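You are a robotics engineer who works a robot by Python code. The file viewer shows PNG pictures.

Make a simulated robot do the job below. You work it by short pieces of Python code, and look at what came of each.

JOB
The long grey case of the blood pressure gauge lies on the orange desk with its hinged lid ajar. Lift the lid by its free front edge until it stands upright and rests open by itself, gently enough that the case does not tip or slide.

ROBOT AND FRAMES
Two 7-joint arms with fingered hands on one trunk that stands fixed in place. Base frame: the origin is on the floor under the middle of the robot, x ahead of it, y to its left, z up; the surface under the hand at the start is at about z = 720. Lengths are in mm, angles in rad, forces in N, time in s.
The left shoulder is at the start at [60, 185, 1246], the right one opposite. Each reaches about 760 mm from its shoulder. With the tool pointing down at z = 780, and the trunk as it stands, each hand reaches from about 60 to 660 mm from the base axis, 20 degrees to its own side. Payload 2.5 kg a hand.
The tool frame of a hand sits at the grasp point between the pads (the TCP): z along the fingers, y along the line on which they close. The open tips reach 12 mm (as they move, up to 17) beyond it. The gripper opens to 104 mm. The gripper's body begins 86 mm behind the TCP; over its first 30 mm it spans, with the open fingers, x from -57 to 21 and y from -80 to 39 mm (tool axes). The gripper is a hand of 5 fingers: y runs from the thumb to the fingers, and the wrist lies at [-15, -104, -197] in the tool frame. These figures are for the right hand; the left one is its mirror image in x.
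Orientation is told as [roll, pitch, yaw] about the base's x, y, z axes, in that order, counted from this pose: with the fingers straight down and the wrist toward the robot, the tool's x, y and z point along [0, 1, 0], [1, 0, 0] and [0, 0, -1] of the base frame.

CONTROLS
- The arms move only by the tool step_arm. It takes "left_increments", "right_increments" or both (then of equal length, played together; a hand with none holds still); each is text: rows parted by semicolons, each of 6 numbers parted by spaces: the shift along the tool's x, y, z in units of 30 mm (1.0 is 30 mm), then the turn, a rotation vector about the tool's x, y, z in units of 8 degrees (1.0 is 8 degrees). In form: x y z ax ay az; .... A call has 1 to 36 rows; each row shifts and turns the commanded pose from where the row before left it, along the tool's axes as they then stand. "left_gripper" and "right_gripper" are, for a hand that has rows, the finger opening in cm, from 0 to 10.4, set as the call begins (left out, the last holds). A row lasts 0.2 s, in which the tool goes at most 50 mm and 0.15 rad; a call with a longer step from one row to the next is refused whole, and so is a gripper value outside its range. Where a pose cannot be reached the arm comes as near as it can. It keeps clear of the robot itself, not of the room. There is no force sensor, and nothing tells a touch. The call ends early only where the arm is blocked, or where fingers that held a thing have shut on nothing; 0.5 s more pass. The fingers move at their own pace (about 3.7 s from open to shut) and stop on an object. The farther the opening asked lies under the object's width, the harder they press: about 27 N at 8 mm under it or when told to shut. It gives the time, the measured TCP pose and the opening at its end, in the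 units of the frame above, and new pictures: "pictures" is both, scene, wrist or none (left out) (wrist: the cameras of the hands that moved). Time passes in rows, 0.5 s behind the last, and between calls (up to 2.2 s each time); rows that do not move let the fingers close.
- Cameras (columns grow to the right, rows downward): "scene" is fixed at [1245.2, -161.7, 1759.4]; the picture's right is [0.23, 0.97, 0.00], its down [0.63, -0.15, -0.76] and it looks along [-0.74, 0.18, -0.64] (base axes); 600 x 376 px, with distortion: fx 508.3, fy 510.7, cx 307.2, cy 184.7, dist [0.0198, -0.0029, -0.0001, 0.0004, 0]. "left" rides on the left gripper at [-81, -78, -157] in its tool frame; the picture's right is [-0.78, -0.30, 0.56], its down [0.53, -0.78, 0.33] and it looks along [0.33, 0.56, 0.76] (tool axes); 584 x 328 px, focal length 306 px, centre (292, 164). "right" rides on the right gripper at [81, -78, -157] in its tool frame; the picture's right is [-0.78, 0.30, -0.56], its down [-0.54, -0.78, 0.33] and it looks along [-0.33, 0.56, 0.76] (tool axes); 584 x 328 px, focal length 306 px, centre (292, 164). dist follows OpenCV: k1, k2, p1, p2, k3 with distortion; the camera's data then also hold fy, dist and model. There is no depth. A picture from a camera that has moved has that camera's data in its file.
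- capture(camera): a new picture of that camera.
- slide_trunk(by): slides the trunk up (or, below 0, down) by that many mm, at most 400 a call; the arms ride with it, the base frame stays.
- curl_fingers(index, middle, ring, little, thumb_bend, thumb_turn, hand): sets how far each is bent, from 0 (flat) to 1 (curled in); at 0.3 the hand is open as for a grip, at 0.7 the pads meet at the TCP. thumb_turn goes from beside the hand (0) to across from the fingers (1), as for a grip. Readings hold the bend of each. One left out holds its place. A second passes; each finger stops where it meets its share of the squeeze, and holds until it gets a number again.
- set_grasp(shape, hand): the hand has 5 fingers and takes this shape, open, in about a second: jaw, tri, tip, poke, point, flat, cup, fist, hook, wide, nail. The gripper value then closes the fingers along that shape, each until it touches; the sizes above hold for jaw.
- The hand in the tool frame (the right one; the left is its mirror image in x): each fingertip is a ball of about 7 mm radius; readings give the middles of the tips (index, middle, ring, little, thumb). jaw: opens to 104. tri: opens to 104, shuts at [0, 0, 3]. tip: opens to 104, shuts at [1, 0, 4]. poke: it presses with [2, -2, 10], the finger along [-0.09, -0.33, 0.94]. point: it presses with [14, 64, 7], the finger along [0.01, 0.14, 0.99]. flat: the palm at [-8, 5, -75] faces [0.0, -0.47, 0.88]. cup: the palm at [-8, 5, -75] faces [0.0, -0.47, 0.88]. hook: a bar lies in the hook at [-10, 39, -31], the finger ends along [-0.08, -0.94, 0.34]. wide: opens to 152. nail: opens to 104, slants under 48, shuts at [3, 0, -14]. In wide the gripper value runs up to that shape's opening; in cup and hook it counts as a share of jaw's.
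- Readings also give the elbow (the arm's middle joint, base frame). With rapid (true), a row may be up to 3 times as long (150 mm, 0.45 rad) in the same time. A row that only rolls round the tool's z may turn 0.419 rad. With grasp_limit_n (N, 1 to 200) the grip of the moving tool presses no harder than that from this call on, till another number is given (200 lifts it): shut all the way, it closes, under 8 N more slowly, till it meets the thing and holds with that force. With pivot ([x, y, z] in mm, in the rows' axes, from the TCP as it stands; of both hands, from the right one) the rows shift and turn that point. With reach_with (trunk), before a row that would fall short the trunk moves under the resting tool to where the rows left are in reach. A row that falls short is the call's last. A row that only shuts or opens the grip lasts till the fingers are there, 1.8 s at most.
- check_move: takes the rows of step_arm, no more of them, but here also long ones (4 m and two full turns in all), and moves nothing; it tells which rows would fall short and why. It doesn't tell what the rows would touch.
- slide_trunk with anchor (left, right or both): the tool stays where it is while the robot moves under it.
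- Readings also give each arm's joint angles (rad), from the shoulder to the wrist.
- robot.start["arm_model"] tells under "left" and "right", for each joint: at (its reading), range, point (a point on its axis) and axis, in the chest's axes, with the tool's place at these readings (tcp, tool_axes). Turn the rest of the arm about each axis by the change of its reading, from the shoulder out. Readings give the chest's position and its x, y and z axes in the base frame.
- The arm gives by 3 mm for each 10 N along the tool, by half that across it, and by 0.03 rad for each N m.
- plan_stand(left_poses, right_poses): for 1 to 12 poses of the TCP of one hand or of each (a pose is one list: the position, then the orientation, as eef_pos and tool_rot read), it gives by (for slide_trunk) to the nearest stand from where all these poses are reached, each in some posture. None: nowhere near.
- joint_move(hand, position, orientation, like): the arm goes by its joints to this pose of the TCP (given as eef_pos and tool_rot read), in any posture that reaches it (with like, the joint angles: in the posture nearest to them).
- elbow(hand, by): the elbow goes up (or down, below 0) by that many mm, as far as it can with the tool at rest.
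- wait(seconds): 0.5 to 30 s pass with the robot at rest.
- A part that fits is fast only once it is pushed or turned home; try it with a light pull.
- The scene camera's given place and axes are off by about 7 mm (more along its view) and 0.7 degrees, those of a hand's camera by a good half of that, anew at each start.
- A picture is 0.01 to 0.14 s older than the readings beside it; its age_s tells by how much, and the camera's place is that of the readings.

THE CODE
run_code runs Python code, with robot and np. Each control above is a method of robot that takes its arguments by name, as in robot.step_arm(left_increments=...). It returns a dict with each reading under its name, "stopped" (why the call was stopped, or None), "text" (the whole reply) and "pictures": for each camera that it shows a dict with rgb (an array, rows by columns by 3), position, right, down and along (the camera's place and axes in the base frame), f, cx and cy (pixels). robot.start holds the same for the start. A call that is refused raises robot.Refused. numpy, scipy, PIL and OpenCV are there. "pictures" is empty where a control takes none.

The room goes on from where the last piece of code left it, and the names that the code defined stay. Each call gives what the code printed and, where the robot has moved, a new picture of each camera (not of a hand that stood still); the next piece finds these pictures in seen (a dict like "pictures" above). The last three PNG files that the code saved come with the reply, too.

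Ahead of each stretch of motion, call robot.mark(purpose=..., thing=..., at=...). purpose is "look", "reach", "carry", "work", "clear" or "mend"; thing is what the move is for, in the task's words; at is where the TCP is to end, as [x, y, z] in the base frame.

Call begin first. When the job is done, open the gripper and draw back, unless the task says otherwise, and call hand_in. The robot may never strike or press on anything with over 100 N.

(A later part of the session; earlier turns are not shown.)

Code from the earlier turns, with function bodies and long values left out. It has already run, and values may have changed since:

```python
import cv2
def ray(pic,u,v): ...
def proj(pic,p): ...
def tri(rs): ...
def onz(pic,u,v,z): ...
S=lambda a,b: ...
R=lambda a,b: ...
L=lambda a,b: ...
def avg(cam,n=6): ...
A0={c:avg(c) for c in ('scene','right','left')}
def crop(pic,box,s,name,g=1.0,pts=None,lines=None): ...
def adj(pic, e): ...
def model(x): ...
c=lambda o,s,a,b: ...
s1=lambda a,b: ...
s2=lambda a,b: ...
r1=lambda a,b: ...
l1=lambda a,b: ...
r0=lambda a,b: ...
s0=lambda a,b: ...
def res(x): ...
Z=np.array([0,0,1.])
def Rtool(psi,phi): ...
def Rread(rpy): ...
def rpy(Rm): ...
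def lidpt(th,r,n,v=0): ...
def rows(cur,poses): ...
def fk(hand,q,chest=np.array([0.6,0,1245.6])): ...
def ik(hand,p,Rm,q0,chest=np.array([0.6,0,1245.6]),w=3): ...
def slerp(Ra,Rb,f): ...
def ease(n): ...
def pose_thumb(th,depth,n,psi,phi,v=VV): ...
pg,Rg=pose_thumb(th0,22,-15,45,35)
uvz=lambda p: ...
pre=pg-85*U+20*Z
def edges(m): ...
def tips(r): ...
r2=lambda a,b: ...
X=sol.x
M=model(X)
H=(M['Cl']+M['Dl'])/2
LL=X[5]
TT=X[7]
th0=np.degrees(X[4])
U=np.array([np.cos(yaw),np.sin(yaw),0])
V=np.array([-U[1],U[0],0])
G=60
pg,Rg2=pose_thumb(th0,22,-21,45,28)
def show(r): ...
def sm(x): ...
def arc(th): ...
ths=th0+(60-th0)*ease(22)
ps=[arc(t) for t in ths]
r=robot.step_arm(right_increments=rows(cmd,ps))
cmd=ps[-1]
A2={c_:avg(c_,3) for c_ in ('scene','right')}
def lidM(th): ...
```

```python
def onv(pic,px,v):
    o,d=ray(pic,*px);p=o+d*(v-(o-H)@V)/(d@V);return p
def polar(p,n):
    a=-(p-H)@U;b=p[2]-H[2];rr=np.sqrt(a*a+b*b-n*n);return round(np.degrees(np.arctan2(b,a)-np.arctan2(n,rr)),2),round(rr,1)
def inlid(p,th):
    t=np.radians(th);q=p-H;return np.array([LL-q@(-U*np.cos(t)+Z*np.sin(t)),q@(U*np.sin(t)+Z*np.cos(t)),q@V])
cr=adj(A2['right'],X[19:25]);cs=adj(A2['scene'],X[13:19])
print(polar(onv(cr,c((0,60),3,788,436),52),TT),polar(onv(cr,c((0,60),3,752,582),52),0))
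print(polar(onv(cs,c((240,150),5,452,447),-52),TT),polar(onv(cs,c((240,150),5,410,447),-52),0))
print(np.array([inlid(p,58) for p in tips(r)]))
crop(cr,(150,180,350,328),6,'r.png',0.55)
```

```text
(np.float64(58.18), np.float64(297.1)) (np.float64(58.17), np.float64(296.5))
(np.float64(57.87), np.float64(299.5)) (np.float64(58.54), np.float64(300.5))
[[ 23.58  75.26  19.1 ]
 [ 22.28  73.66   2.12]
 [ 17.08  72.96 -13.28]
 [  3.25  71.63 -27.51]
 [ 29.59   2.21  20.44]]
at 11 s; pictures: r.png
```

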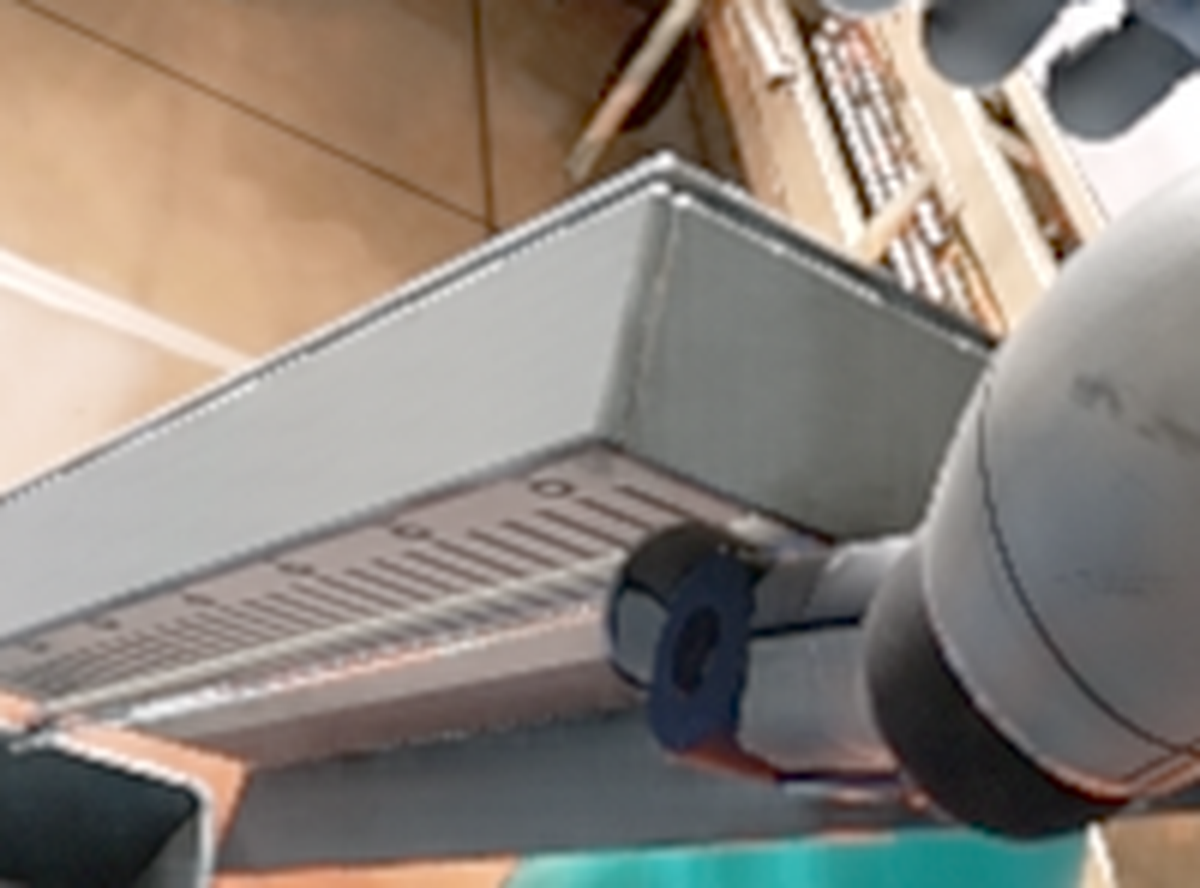

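```python
G=30;THUMB=np.array([0,-(G/2+7),2.5])
def arc2(th):return pose_thumb(th,36,13,37,52)
p60,R60=arc2(58);off=cmd[0]-p60
ps=[]
for f in ease(15):
    p,Rm=arc2(58+26*f);ps.append((p+off*(1-f),slerp(cmd[1],Rm,f)))
print(off,robot.check_move(right_increments=rows(cmd,ps+[arc2(t) for t in (86,88,90,91,92,93)]))['text'])
robot.mark(purpose="work",thing="lid of the blood pressure gauge's case",at=[float(a) for a in ps[-1][0].round()])
r=robot.step_arm(right_increments=rows(cmd,ps),right_gripper=3.0,grasp_limit_n=8);cmd=ps[-1]
show(r)
def look(th):
    global cr,cs
    cs=adj(avg('scene',3),X[13:19]);cr=adj(avg('right',3),X[19:25])
    crop(cs,(240,150,480,376),5,'s.png',0.7,pts=tips(r),lines=edges(lidM(th)))
    crop(cr,(100,130,400,328),4,'r2.png',0.6,lines=edges(lidM(th))[:8]+edges(lidM(th))[12:],pts=tips(r))
    print(np.array([inlid(p,th) for p in tips(r)]))
look(84)
```

```text
[ 0.88 -1.02  7.99] right hand would fall short: row 20, 21 (row 20: joint 2 at its end (1 is at the shoulder); short by 4.0 mm and 0.0 rad; the last pose is in reach with the trunk moved by -50.0 mm; with reach_with the robot looks for a place from which the rows are in reach)
right fingertips at the last pose, as now bent (base frame): [[685.0, 248.0, 1061.0], [695.0, 235.0, 1061.0], [704.0, 221.0, 1065.0], [708.0, 205.0, 1076.0], [641.0, 208.0, 1017.0]]
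None 14.3 [634.3, 195.3, 1043.4] [0.002, -0.66, 0.648] 27.3 [[5.9, 22.6, 3.7], [-10.5, 22.0, 4.3], [-26.0, 23.0, 0.4], [-42.1, 24.0, -12.5], [-0.2, -22.3, 2.7]] [1.065, -0.175, -1.004, 0.836, 0.302, -0.389, 0.483] [0.5, 0.0, 1245.4]
cmd [ 634.13  195.38 1042.38] [ 0.   -0.66  0.65]
[[ 12.48  52.11  22.73]
 [ 13.1   49.7    6.49]
 [  9.06  46.42  -8.65]
 [ -2.62  38.35 -23.65]
 [ 35.26  12.94  21.62]]
at 14 s; pictures: scene, right, s.png, r2.png
```

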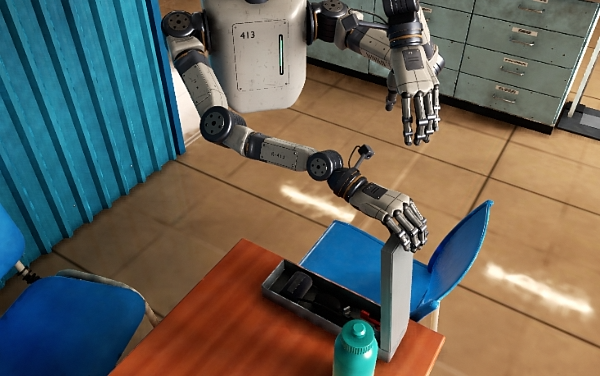

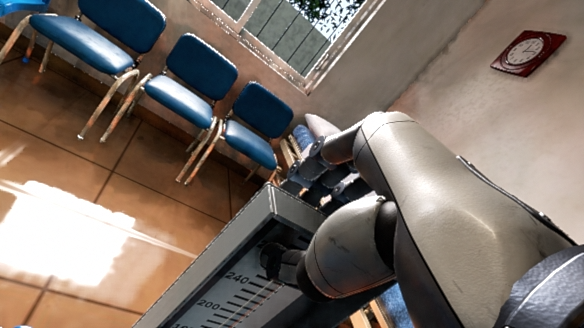

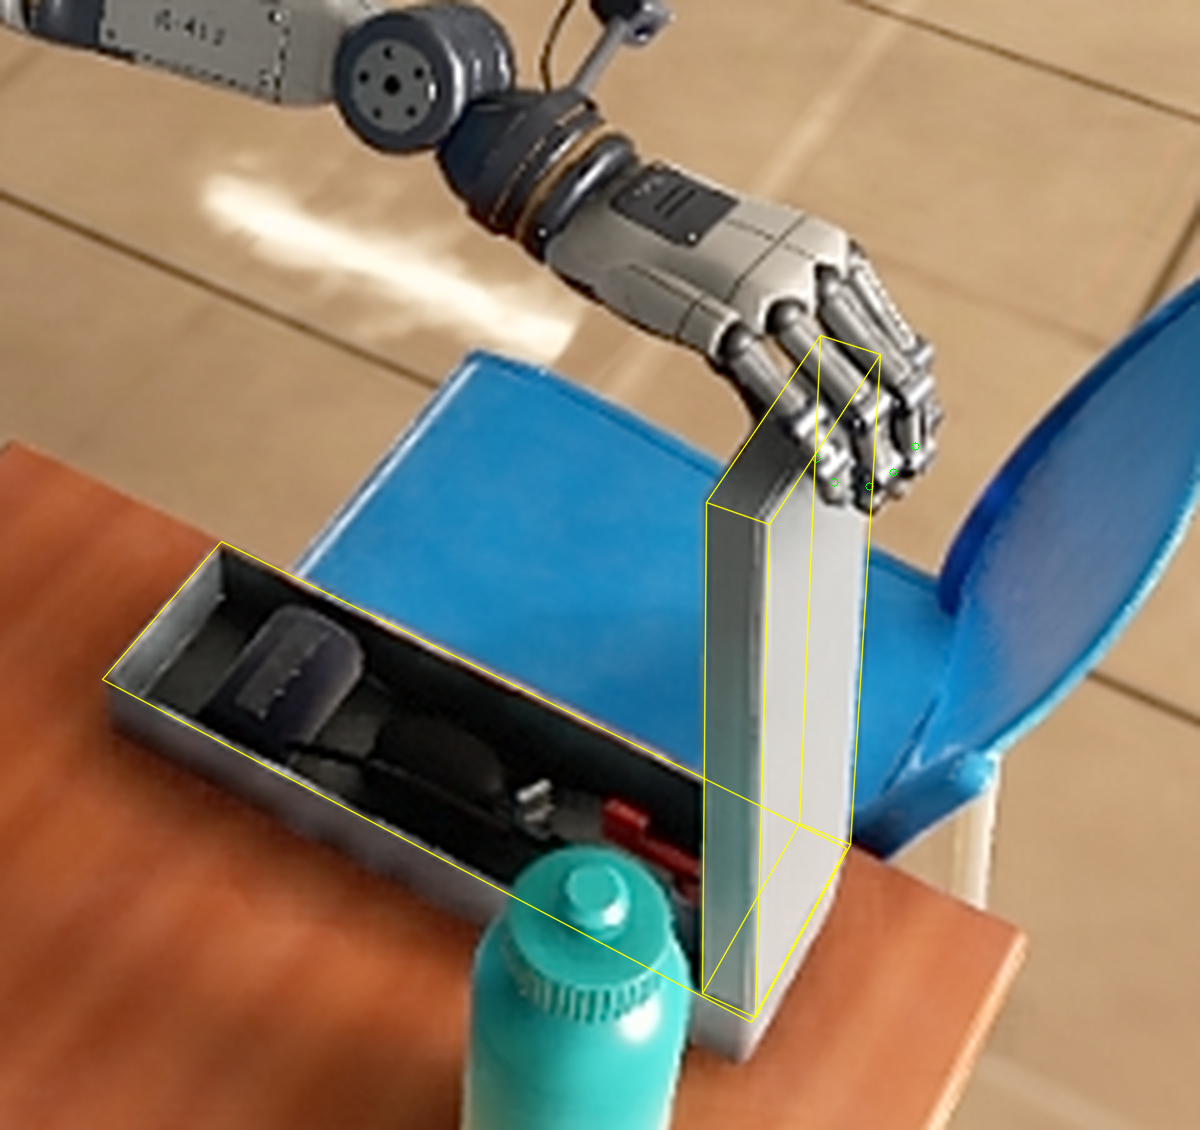

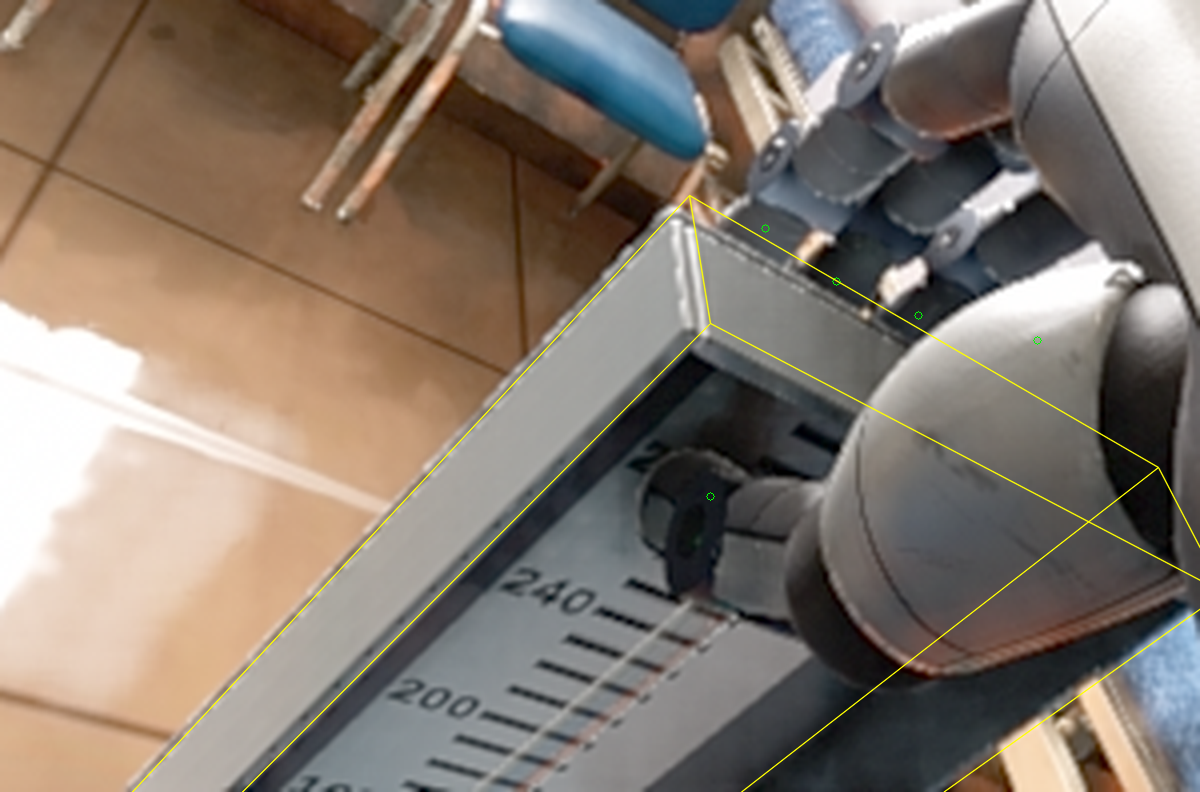

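```python
print(polar(onv(cr,c((100,130),4,678,205),52),TT),polar(onv(cr,c((100,130),4,698,330),52),0))
cs84=cs
ps=[arc2(84+5.7*f) for f in ease(7)]
robot.mark(purpose="work",thing="lid of the blood pressure gauge's case",at=[float(a) for a in ps[-1][0].round()])
r=robot.step_arm(right_increments=rows(cmd,ps));cmd=ps[-1]
show(r);look(90)
```

```text
(np.float64(84.09), np.float64(297.6)) (np.float64(84.13), np.float64(297.9))
None 16.2 [651.5, 213.8, 1043.7] [0.002, -0.66, 0.648] 29.1 [[5.9, 22.6, 3.7], [-10.5, 22.0, 4.3], [-26.0, 23.0, 0.4], [-42.1, 24.0, -12.5], [-0.4, -22.9, 2.8]] [1.25, -0.297, -1.299, 0.489, 0.489, -0.199, 0.642] [0.5, -0.1, 1245.4]
cmd [ 652.72  213.97 1042.53] [ 0.   -0.66  0.65]
[[  8.31  47.01  23.65]
 [  9.17  44.68   7.42]
 [  5.5   41.    -7.73]
 [ -5.27  31.76 -22.73]
 [ 35.5   10.01  22.4 ]]
at 16 s; pictures: scene, right, s.png, r2.png
```

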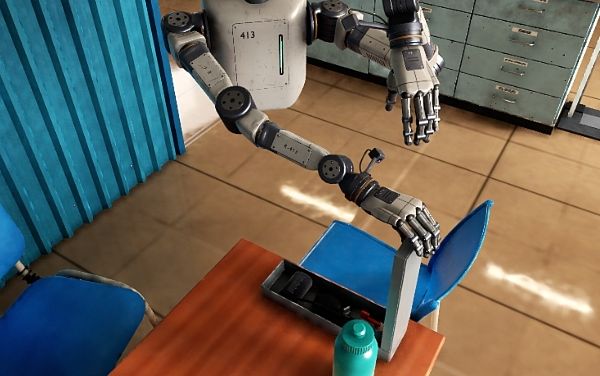

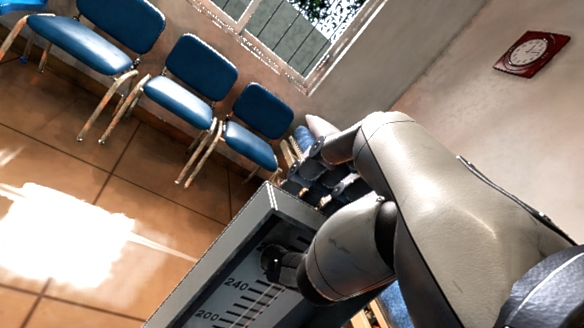

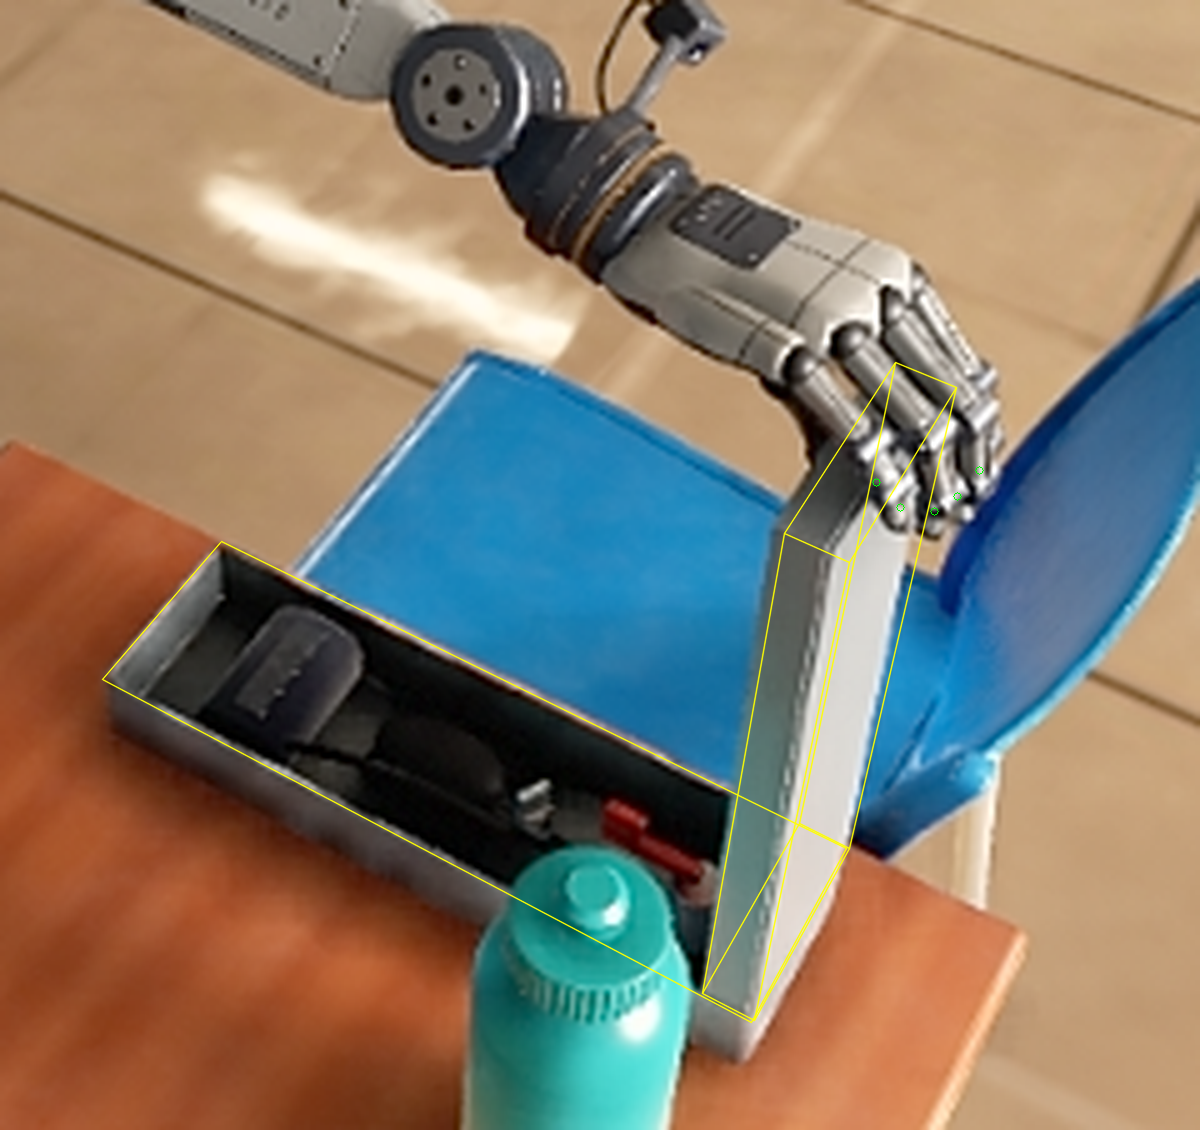

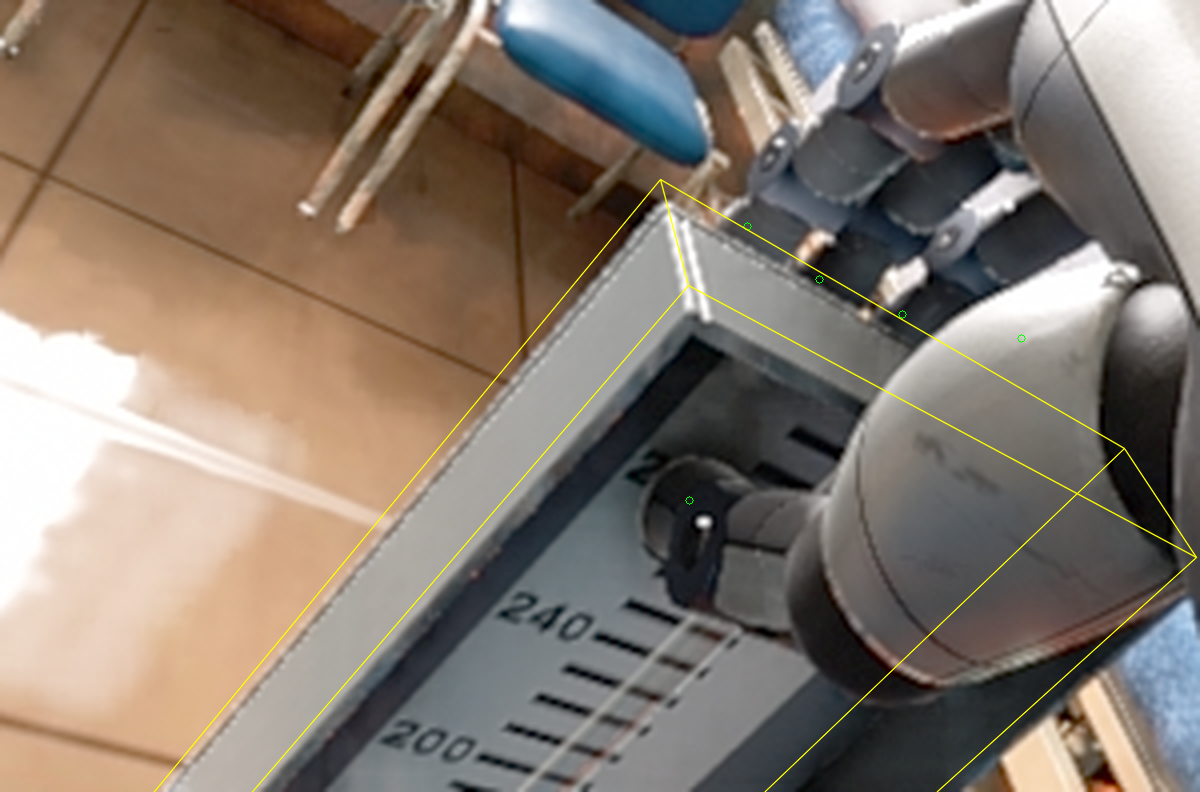

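```python
print(polar(onv(cr,c((100,130),4,668,203),52),TT),polar(onv(cr,c((100,130),4,698,318),52),0))
def edge_off(pic,a,b,fr=np.linspace(.1,.9,25),w=3.0):
    g=pic['rgb'].astype(np.float32)
    from scipy.ndimage import map_coordinates
    pa,pb=proj(pic,a),proj(pic,b);t=(pb-pa)/np.linalg.norm(pb-pa);n=np.array([-t[1],t[0]]);s=np.linspace(-w,w,61);o=[]
    for f in fr:
        q=pa+(pb-pa)*f+s[:,None]*n-.5
        v=np.array([map_coordinates(g[...,k],[q[:,1],q[:,0]],order=3) for k in range(3)]);d=np.linalg.norm(np.gradient(v,axis=1),axis=0);o.append(s[d.argmax()])
    return np.array(o)
for th in (88,89,90):
    m=lidM(th);print(th,edge_off(cs,m['Al'],m['Dl'],np.linspace(.03,.35,10)),edge_off(cs,m['B'],m['C'],np.linspace(.45,.9,10)))
m=lidM(84);print(84,edge_off(cs84,m['Al'],m['Dl'],np.linspace(.03,.35,10)),edge_off(cs84,m['B'],m['C'],np.linspace(.45,.9,10)))
def shift(a,b,box):
    f=lambda p:cv2.cvtColor(p['rgb'].astype(np.float32),cv2.COLOR_RGB2GRAY)[box[1]:box[3],box[0]:box[2]]
    W=np.eye(2,3,dtype=np.float32);return cv2.findTransformECC(f(a),f(b),W,cv2.MOTION_TRANSLATION,(3,200,1e-6),None,1)[1][:,2]
print(shift(A2['scene'],cs,(255,255,315,315)),shift(A0['scene'],cs,(255,280,275,305)))
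crop(cs,(340,220,460,376),7,'s.png',0.7)
print(cr['position'],np.array(r['right_eef_pos'])+Rread(r['right_tool_rot'])@[81,-78,-157],cr['along'],Rread(r['right_tool_rot'])@[-.3347,.5558,.7609])
```

```text
(np.float64(88.74), np.float64(299.7)) (np.float64(88.73), np.float64(300.2))
88 [-2.8 -3.  -2.6 -2.2 -2.4 -2.3 -2.1 -2.5 -2.  -2.1] [-1.2 -1.  -0.9 -0.7 -0.5 -0.3 -0.1 -0.1  0.1  0.3]
89 [-0.2 -0.5 -0.2  0.2 -0.2 -0.1 -0.1 -0.6 -0.1 -0.6] [0.3 0.3 0.4 0.4 0.4 0.5 0.5 0.4 0.5 0.6]
90 [2.4 2.5 2.3 2.5 2.1 2.2 1.9 1.5 1.7 2.2] [1.8 1.7 1.6 1.4 1.3 1.3 1.1 0.9 0.9 0.9]
84 [ 0.1  0.1  0.1  0.1  0.   0.   0.   0.  -0.1 -0.2] [0.4 0.5 0.6 0.4 0.4 0.6 0.4 0.3 0.8 0.5]
[0.05 0.02] [0.61 0.27]
[ 477.25  181.76 1121.2 ] [ 476.84  182.78 1120.03] [ 0.92  0.28 -0.26] [ 0.92  0.28 -0.26]
at 16 s; pictures: s.png
```

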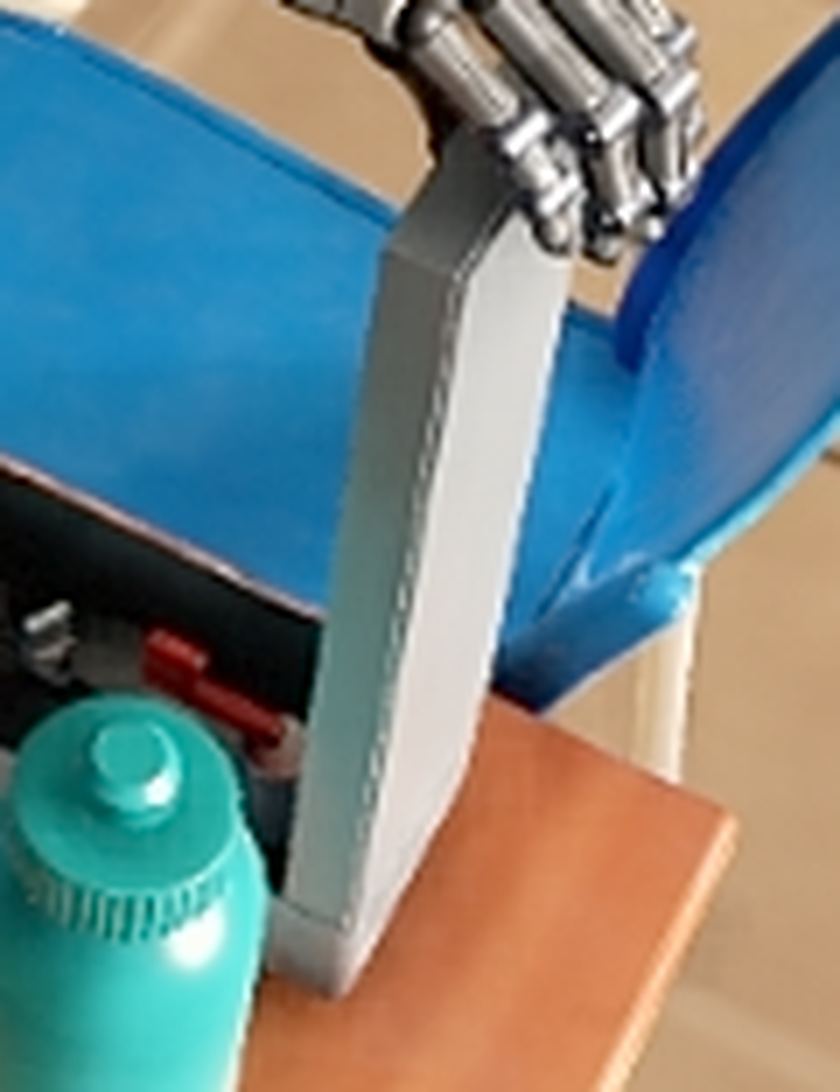

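```python
cs89=cs
ps=[arc2(89.7+1.1*f) for f in ease(3)]
robot.mark(purpose="work",thing="lid of the blood pressure gauge's case",at=[float(a) for a in ps[-1][0].round()])
r=robot.step_arm(right_increments=rows(cmd,ps));cmd=ps[-1]
show(r);look(90)
for th in (89,90,91):
    m=lidM(th);print(th,edge_off(cs,m['Al'],m['Dl'],np.linspace(.03,.35,10)),edge_off(cs,m['B'],m['C'],np.linspace(.45,.9,10)))
print(shift(A2['scene'],cs,(255,255,315,315)))
c0=adj(A0['scene'],X[13:19])
for p_ in (c0,cs89,cs):print(edge_off(p_,M['bA'],M['bB'],np.linspace(.08,.33,6),2))
```

```text
None 16.9 [655.1, 214.7, 1044.3] [0.002, -0.66, 0.648] 29.2 [[5.9, 22.6, 3.7], [-10.5, 22.0, 4.3], [-26.0, 23.0, 0.4], [-42.1, 24.0, -12.5], [-0.4, -22.9, 2.8]] [1.285, -0.34, -1.379, 0.387, 0.641, -0.145, 0.579] [0.5, 0.0, 1245.4]
cmd [ 656.31  217.55 1042.26] [ 0.   -0.66  0.65]
[[  7.71  50.2   21.74]
 [  8.57  47.87   5.51]
 [  4.9   44.18  -9.64]
 [ -5.87  34.94 -24.64]
 [ 34.9   13.19  20.49]]
89 [-2.3 -2.2 -2.1 -2.4 -2.2 -1.8 -1.4 -1.8 -1.3 -1.6] [-0.9 -0.8 -0.6 -0.5 -0.6 -0.5 -0.2  0.  -0.2 -0.1]
90 [0.4 0.5 0.3 0.1 0.1 0.4 0.9 0.2 0.4 0.1] [0.6 0.5 0.6 0.6 0.4 0.4 0.5 0.5 0.2 0.2]
91 [3.  3.  2.7 2.7 2.4 2.5 3.  2.1 2.3 1.9] [2.  1.9 1.9 1.7 1.3 1.2 1.2 1.1 0.7 0.6]
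[0.05 0.02]
[ 0.8   0.87 -0.2  -0.13 -0.13 -0.07]
[0.13 0.   0.07 0.   0.   0.  ]
[0.13 1.27 0.07 0.   0.   0.  ]
at 17 s; pictures: scene, right, s.png, r2.png
```

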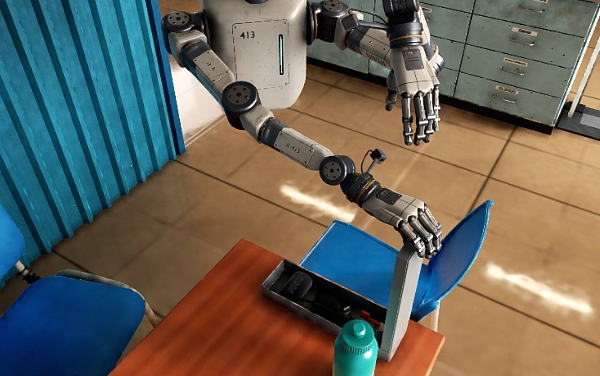

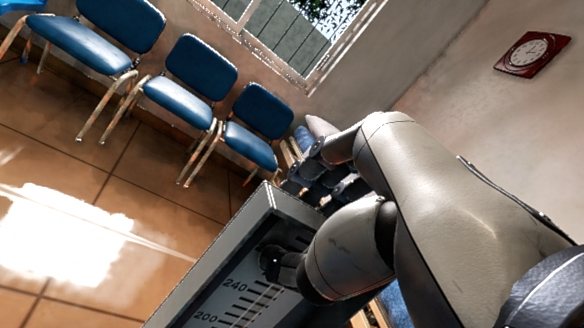

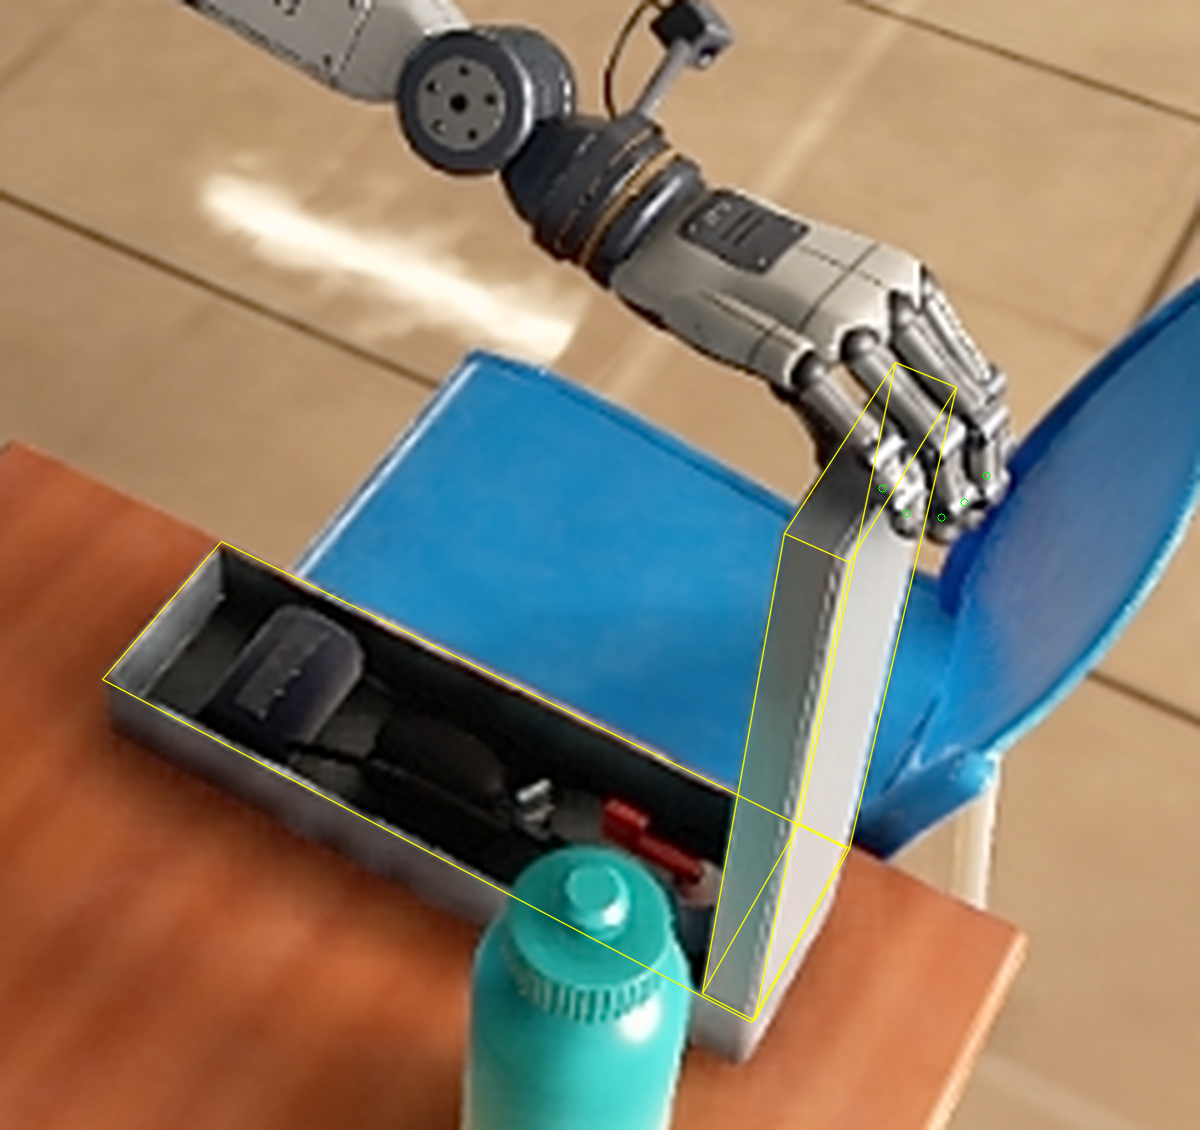

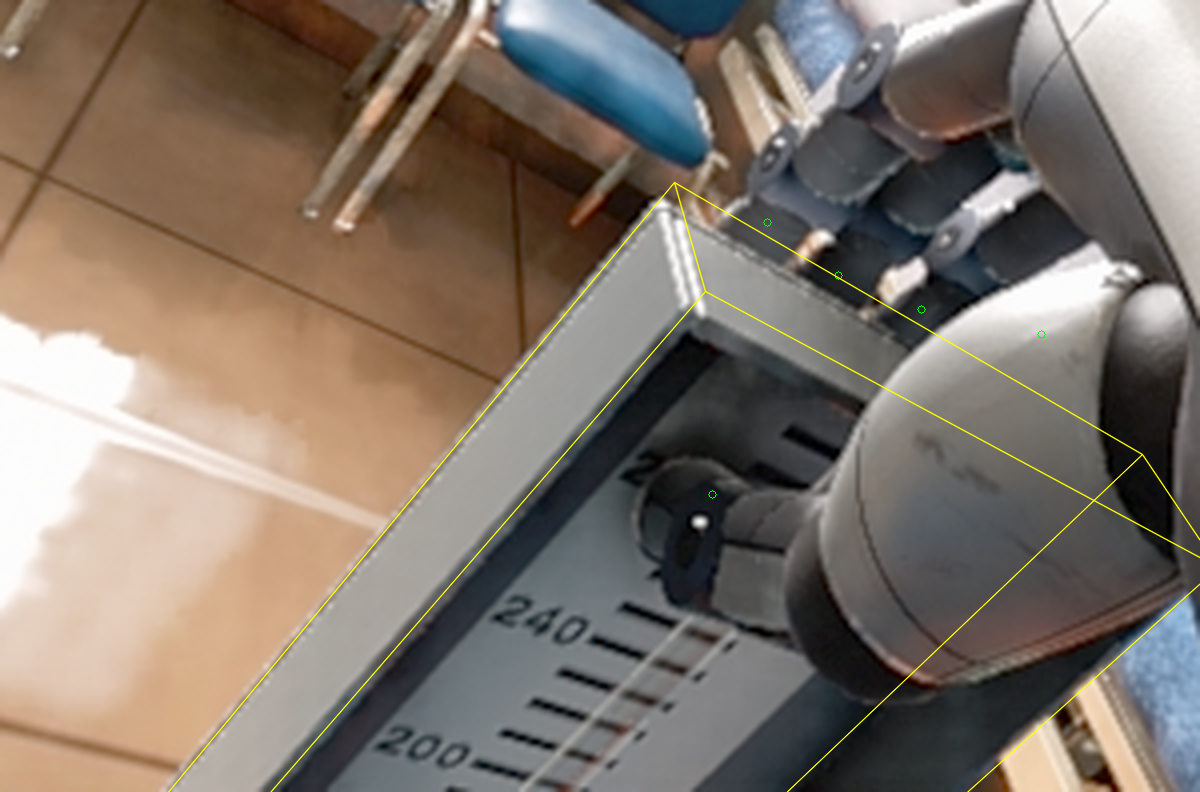

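```python
B=np.array([[0,0,0],[-33,0,42],[-110,-10,30],[-220,-60,20.]]);Bm=np.array([U,V,Z])
ps=[(cmd[0]+(np.array([(1-f)**3,3*f*(1-f)**2,3*f*f*(1-f),f**3])@B)@Bm,cmd[1]) for f in ease(16)]
ck=robot.check_move(right_increments=rows(cmd,ps))['text'];print(ck)
if 'fall short' not in ck:
    robot.mark(purpose="clear",thing="lid of the blood pressure gauge's case",at=[float(a) for a in ps[-1][0].round()])
    r=robot.step_arm(right_increments=rows(cmd,ps),right_gripper=10.4);cmd=ps[-1]
    show(r);look(90)
    m=lidM(90);print(edge_off(cs,m['Al'],m['Dl'],np.linspace(.03,.35,10)),edge_off(cs,m['B'],m['C'],np.linspace(.1,.9,10)))
    print(shift(A2['scene'],cs,(255,255,315,315)),shift(A0['scene'],cs,(340,325,372,370)))
```

```text
every row is in reach
right fingertips at the last pose, as now bent (base frame): [[556.0, 36.0, 1073.0], [566.0, 23.0, 1073.0], [574.0, 9.0, 1077.0], [579.0, -8.0, 1087.0], [530.0, 10.0, 1046.0]]
None 20.5 [544.2, 20.1, 1062.1] [-0.001, -0.663, 0.647] 102.9 [[6.4, 55.5, 4.3], [-11.1, 58.8, 4.2], [-27.8, 59.2, -0.3], [-42.2, 53.4, -16.4], [0.2, -59.3, 1.7]] [1.052, 0.674, -1.265, 1.854, 0.262, -0.565, 0.962] [0.6, 0.0, 1246.0]
cmd [ 543.14   19.58 1062.26] [ 0.   -0.66  0.65]
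[[ -29.92 -139.72  -40.63]
 [ -32.04 -139.63  -58.31]
 [ -35.85 -144.37  -74.51]
 [ -44.98 -160.7   -86.76]
 [  38.69 -231.78  -34.08]]
[0.3 0.4 0.2 0.3 0.1 0.4 0.7 0.3 0.4 0.2] [1.  0.8 0.5 0.9 0.5 0.6 0.6 0.8 0.4 0.2]
[0.06 0.05] [-0.07  0.07]
at 21 s; pictures: scene, right, s.png, r2.png
```

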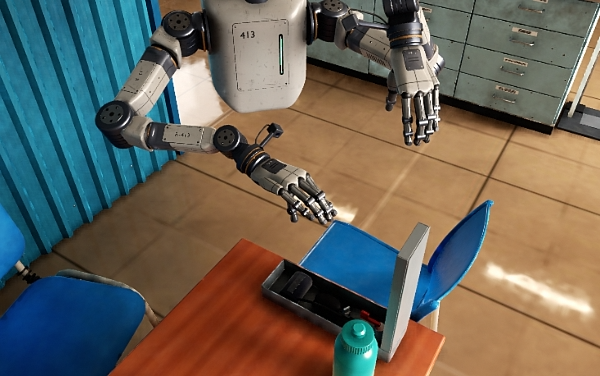

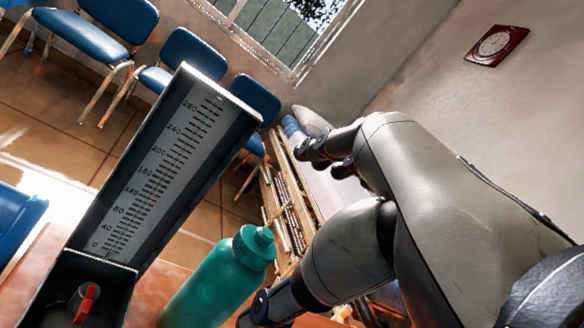

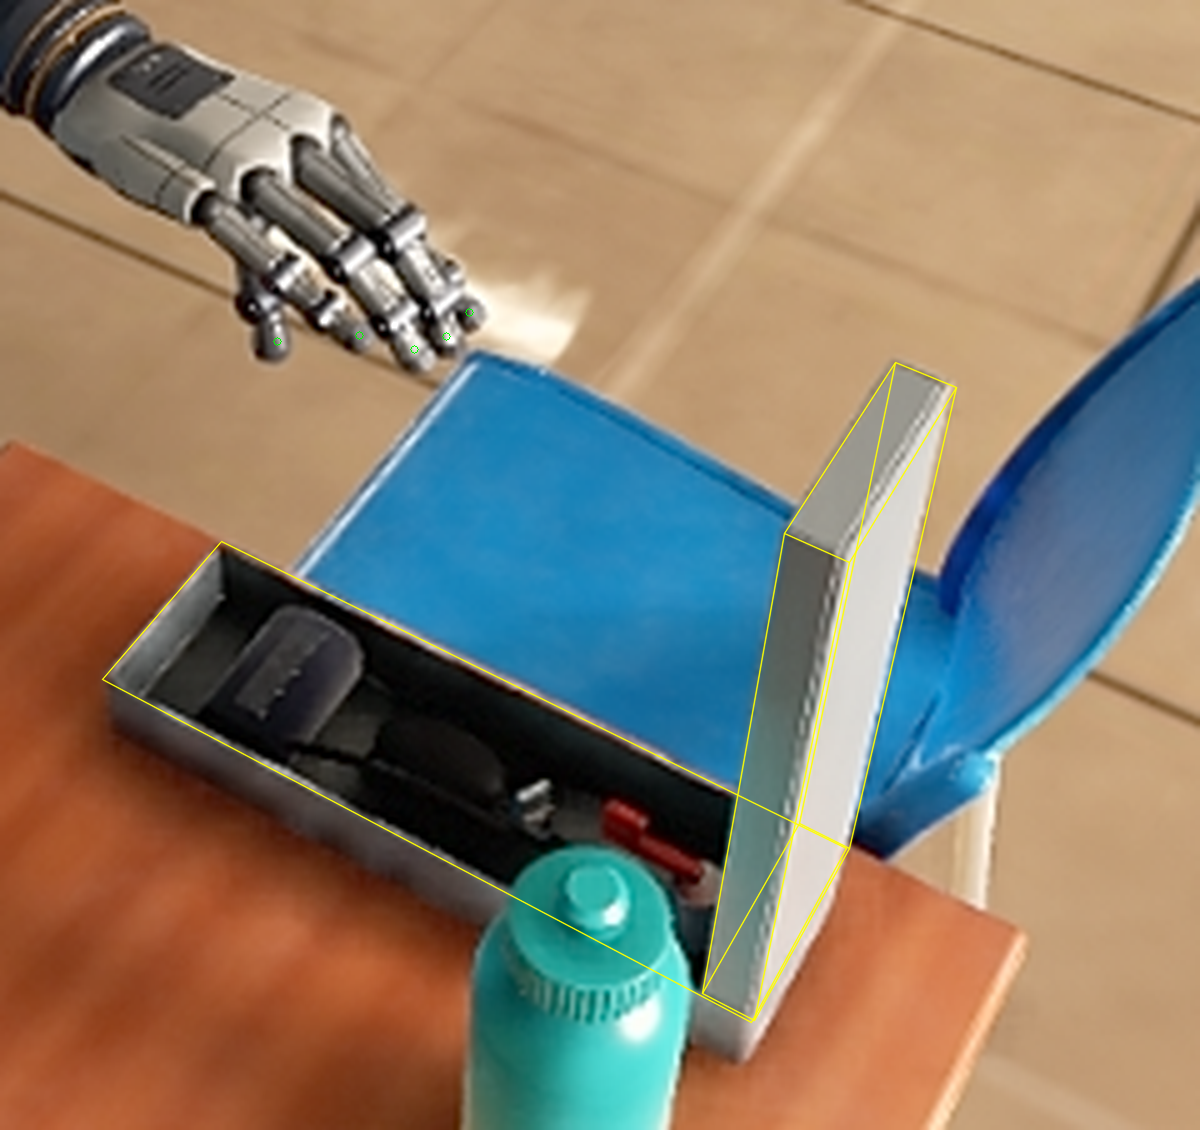

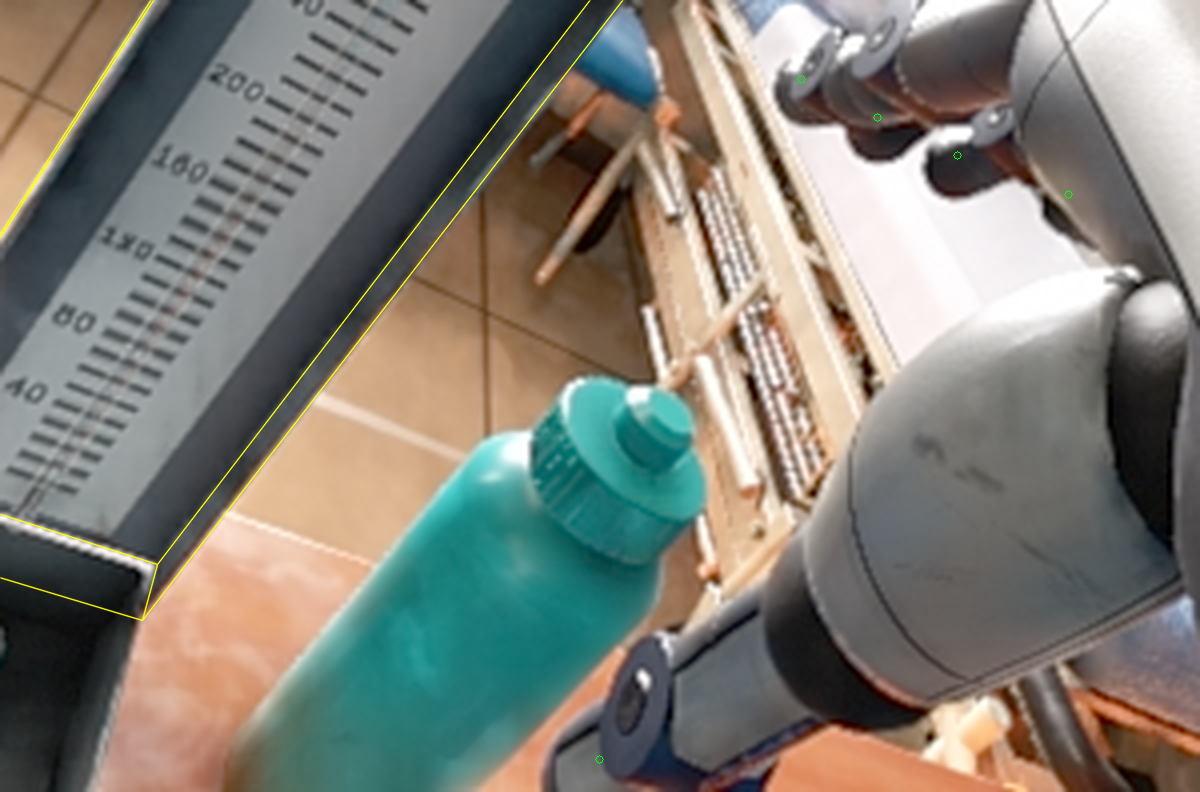

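Request:
hand_in()

```text
Handed in.
```

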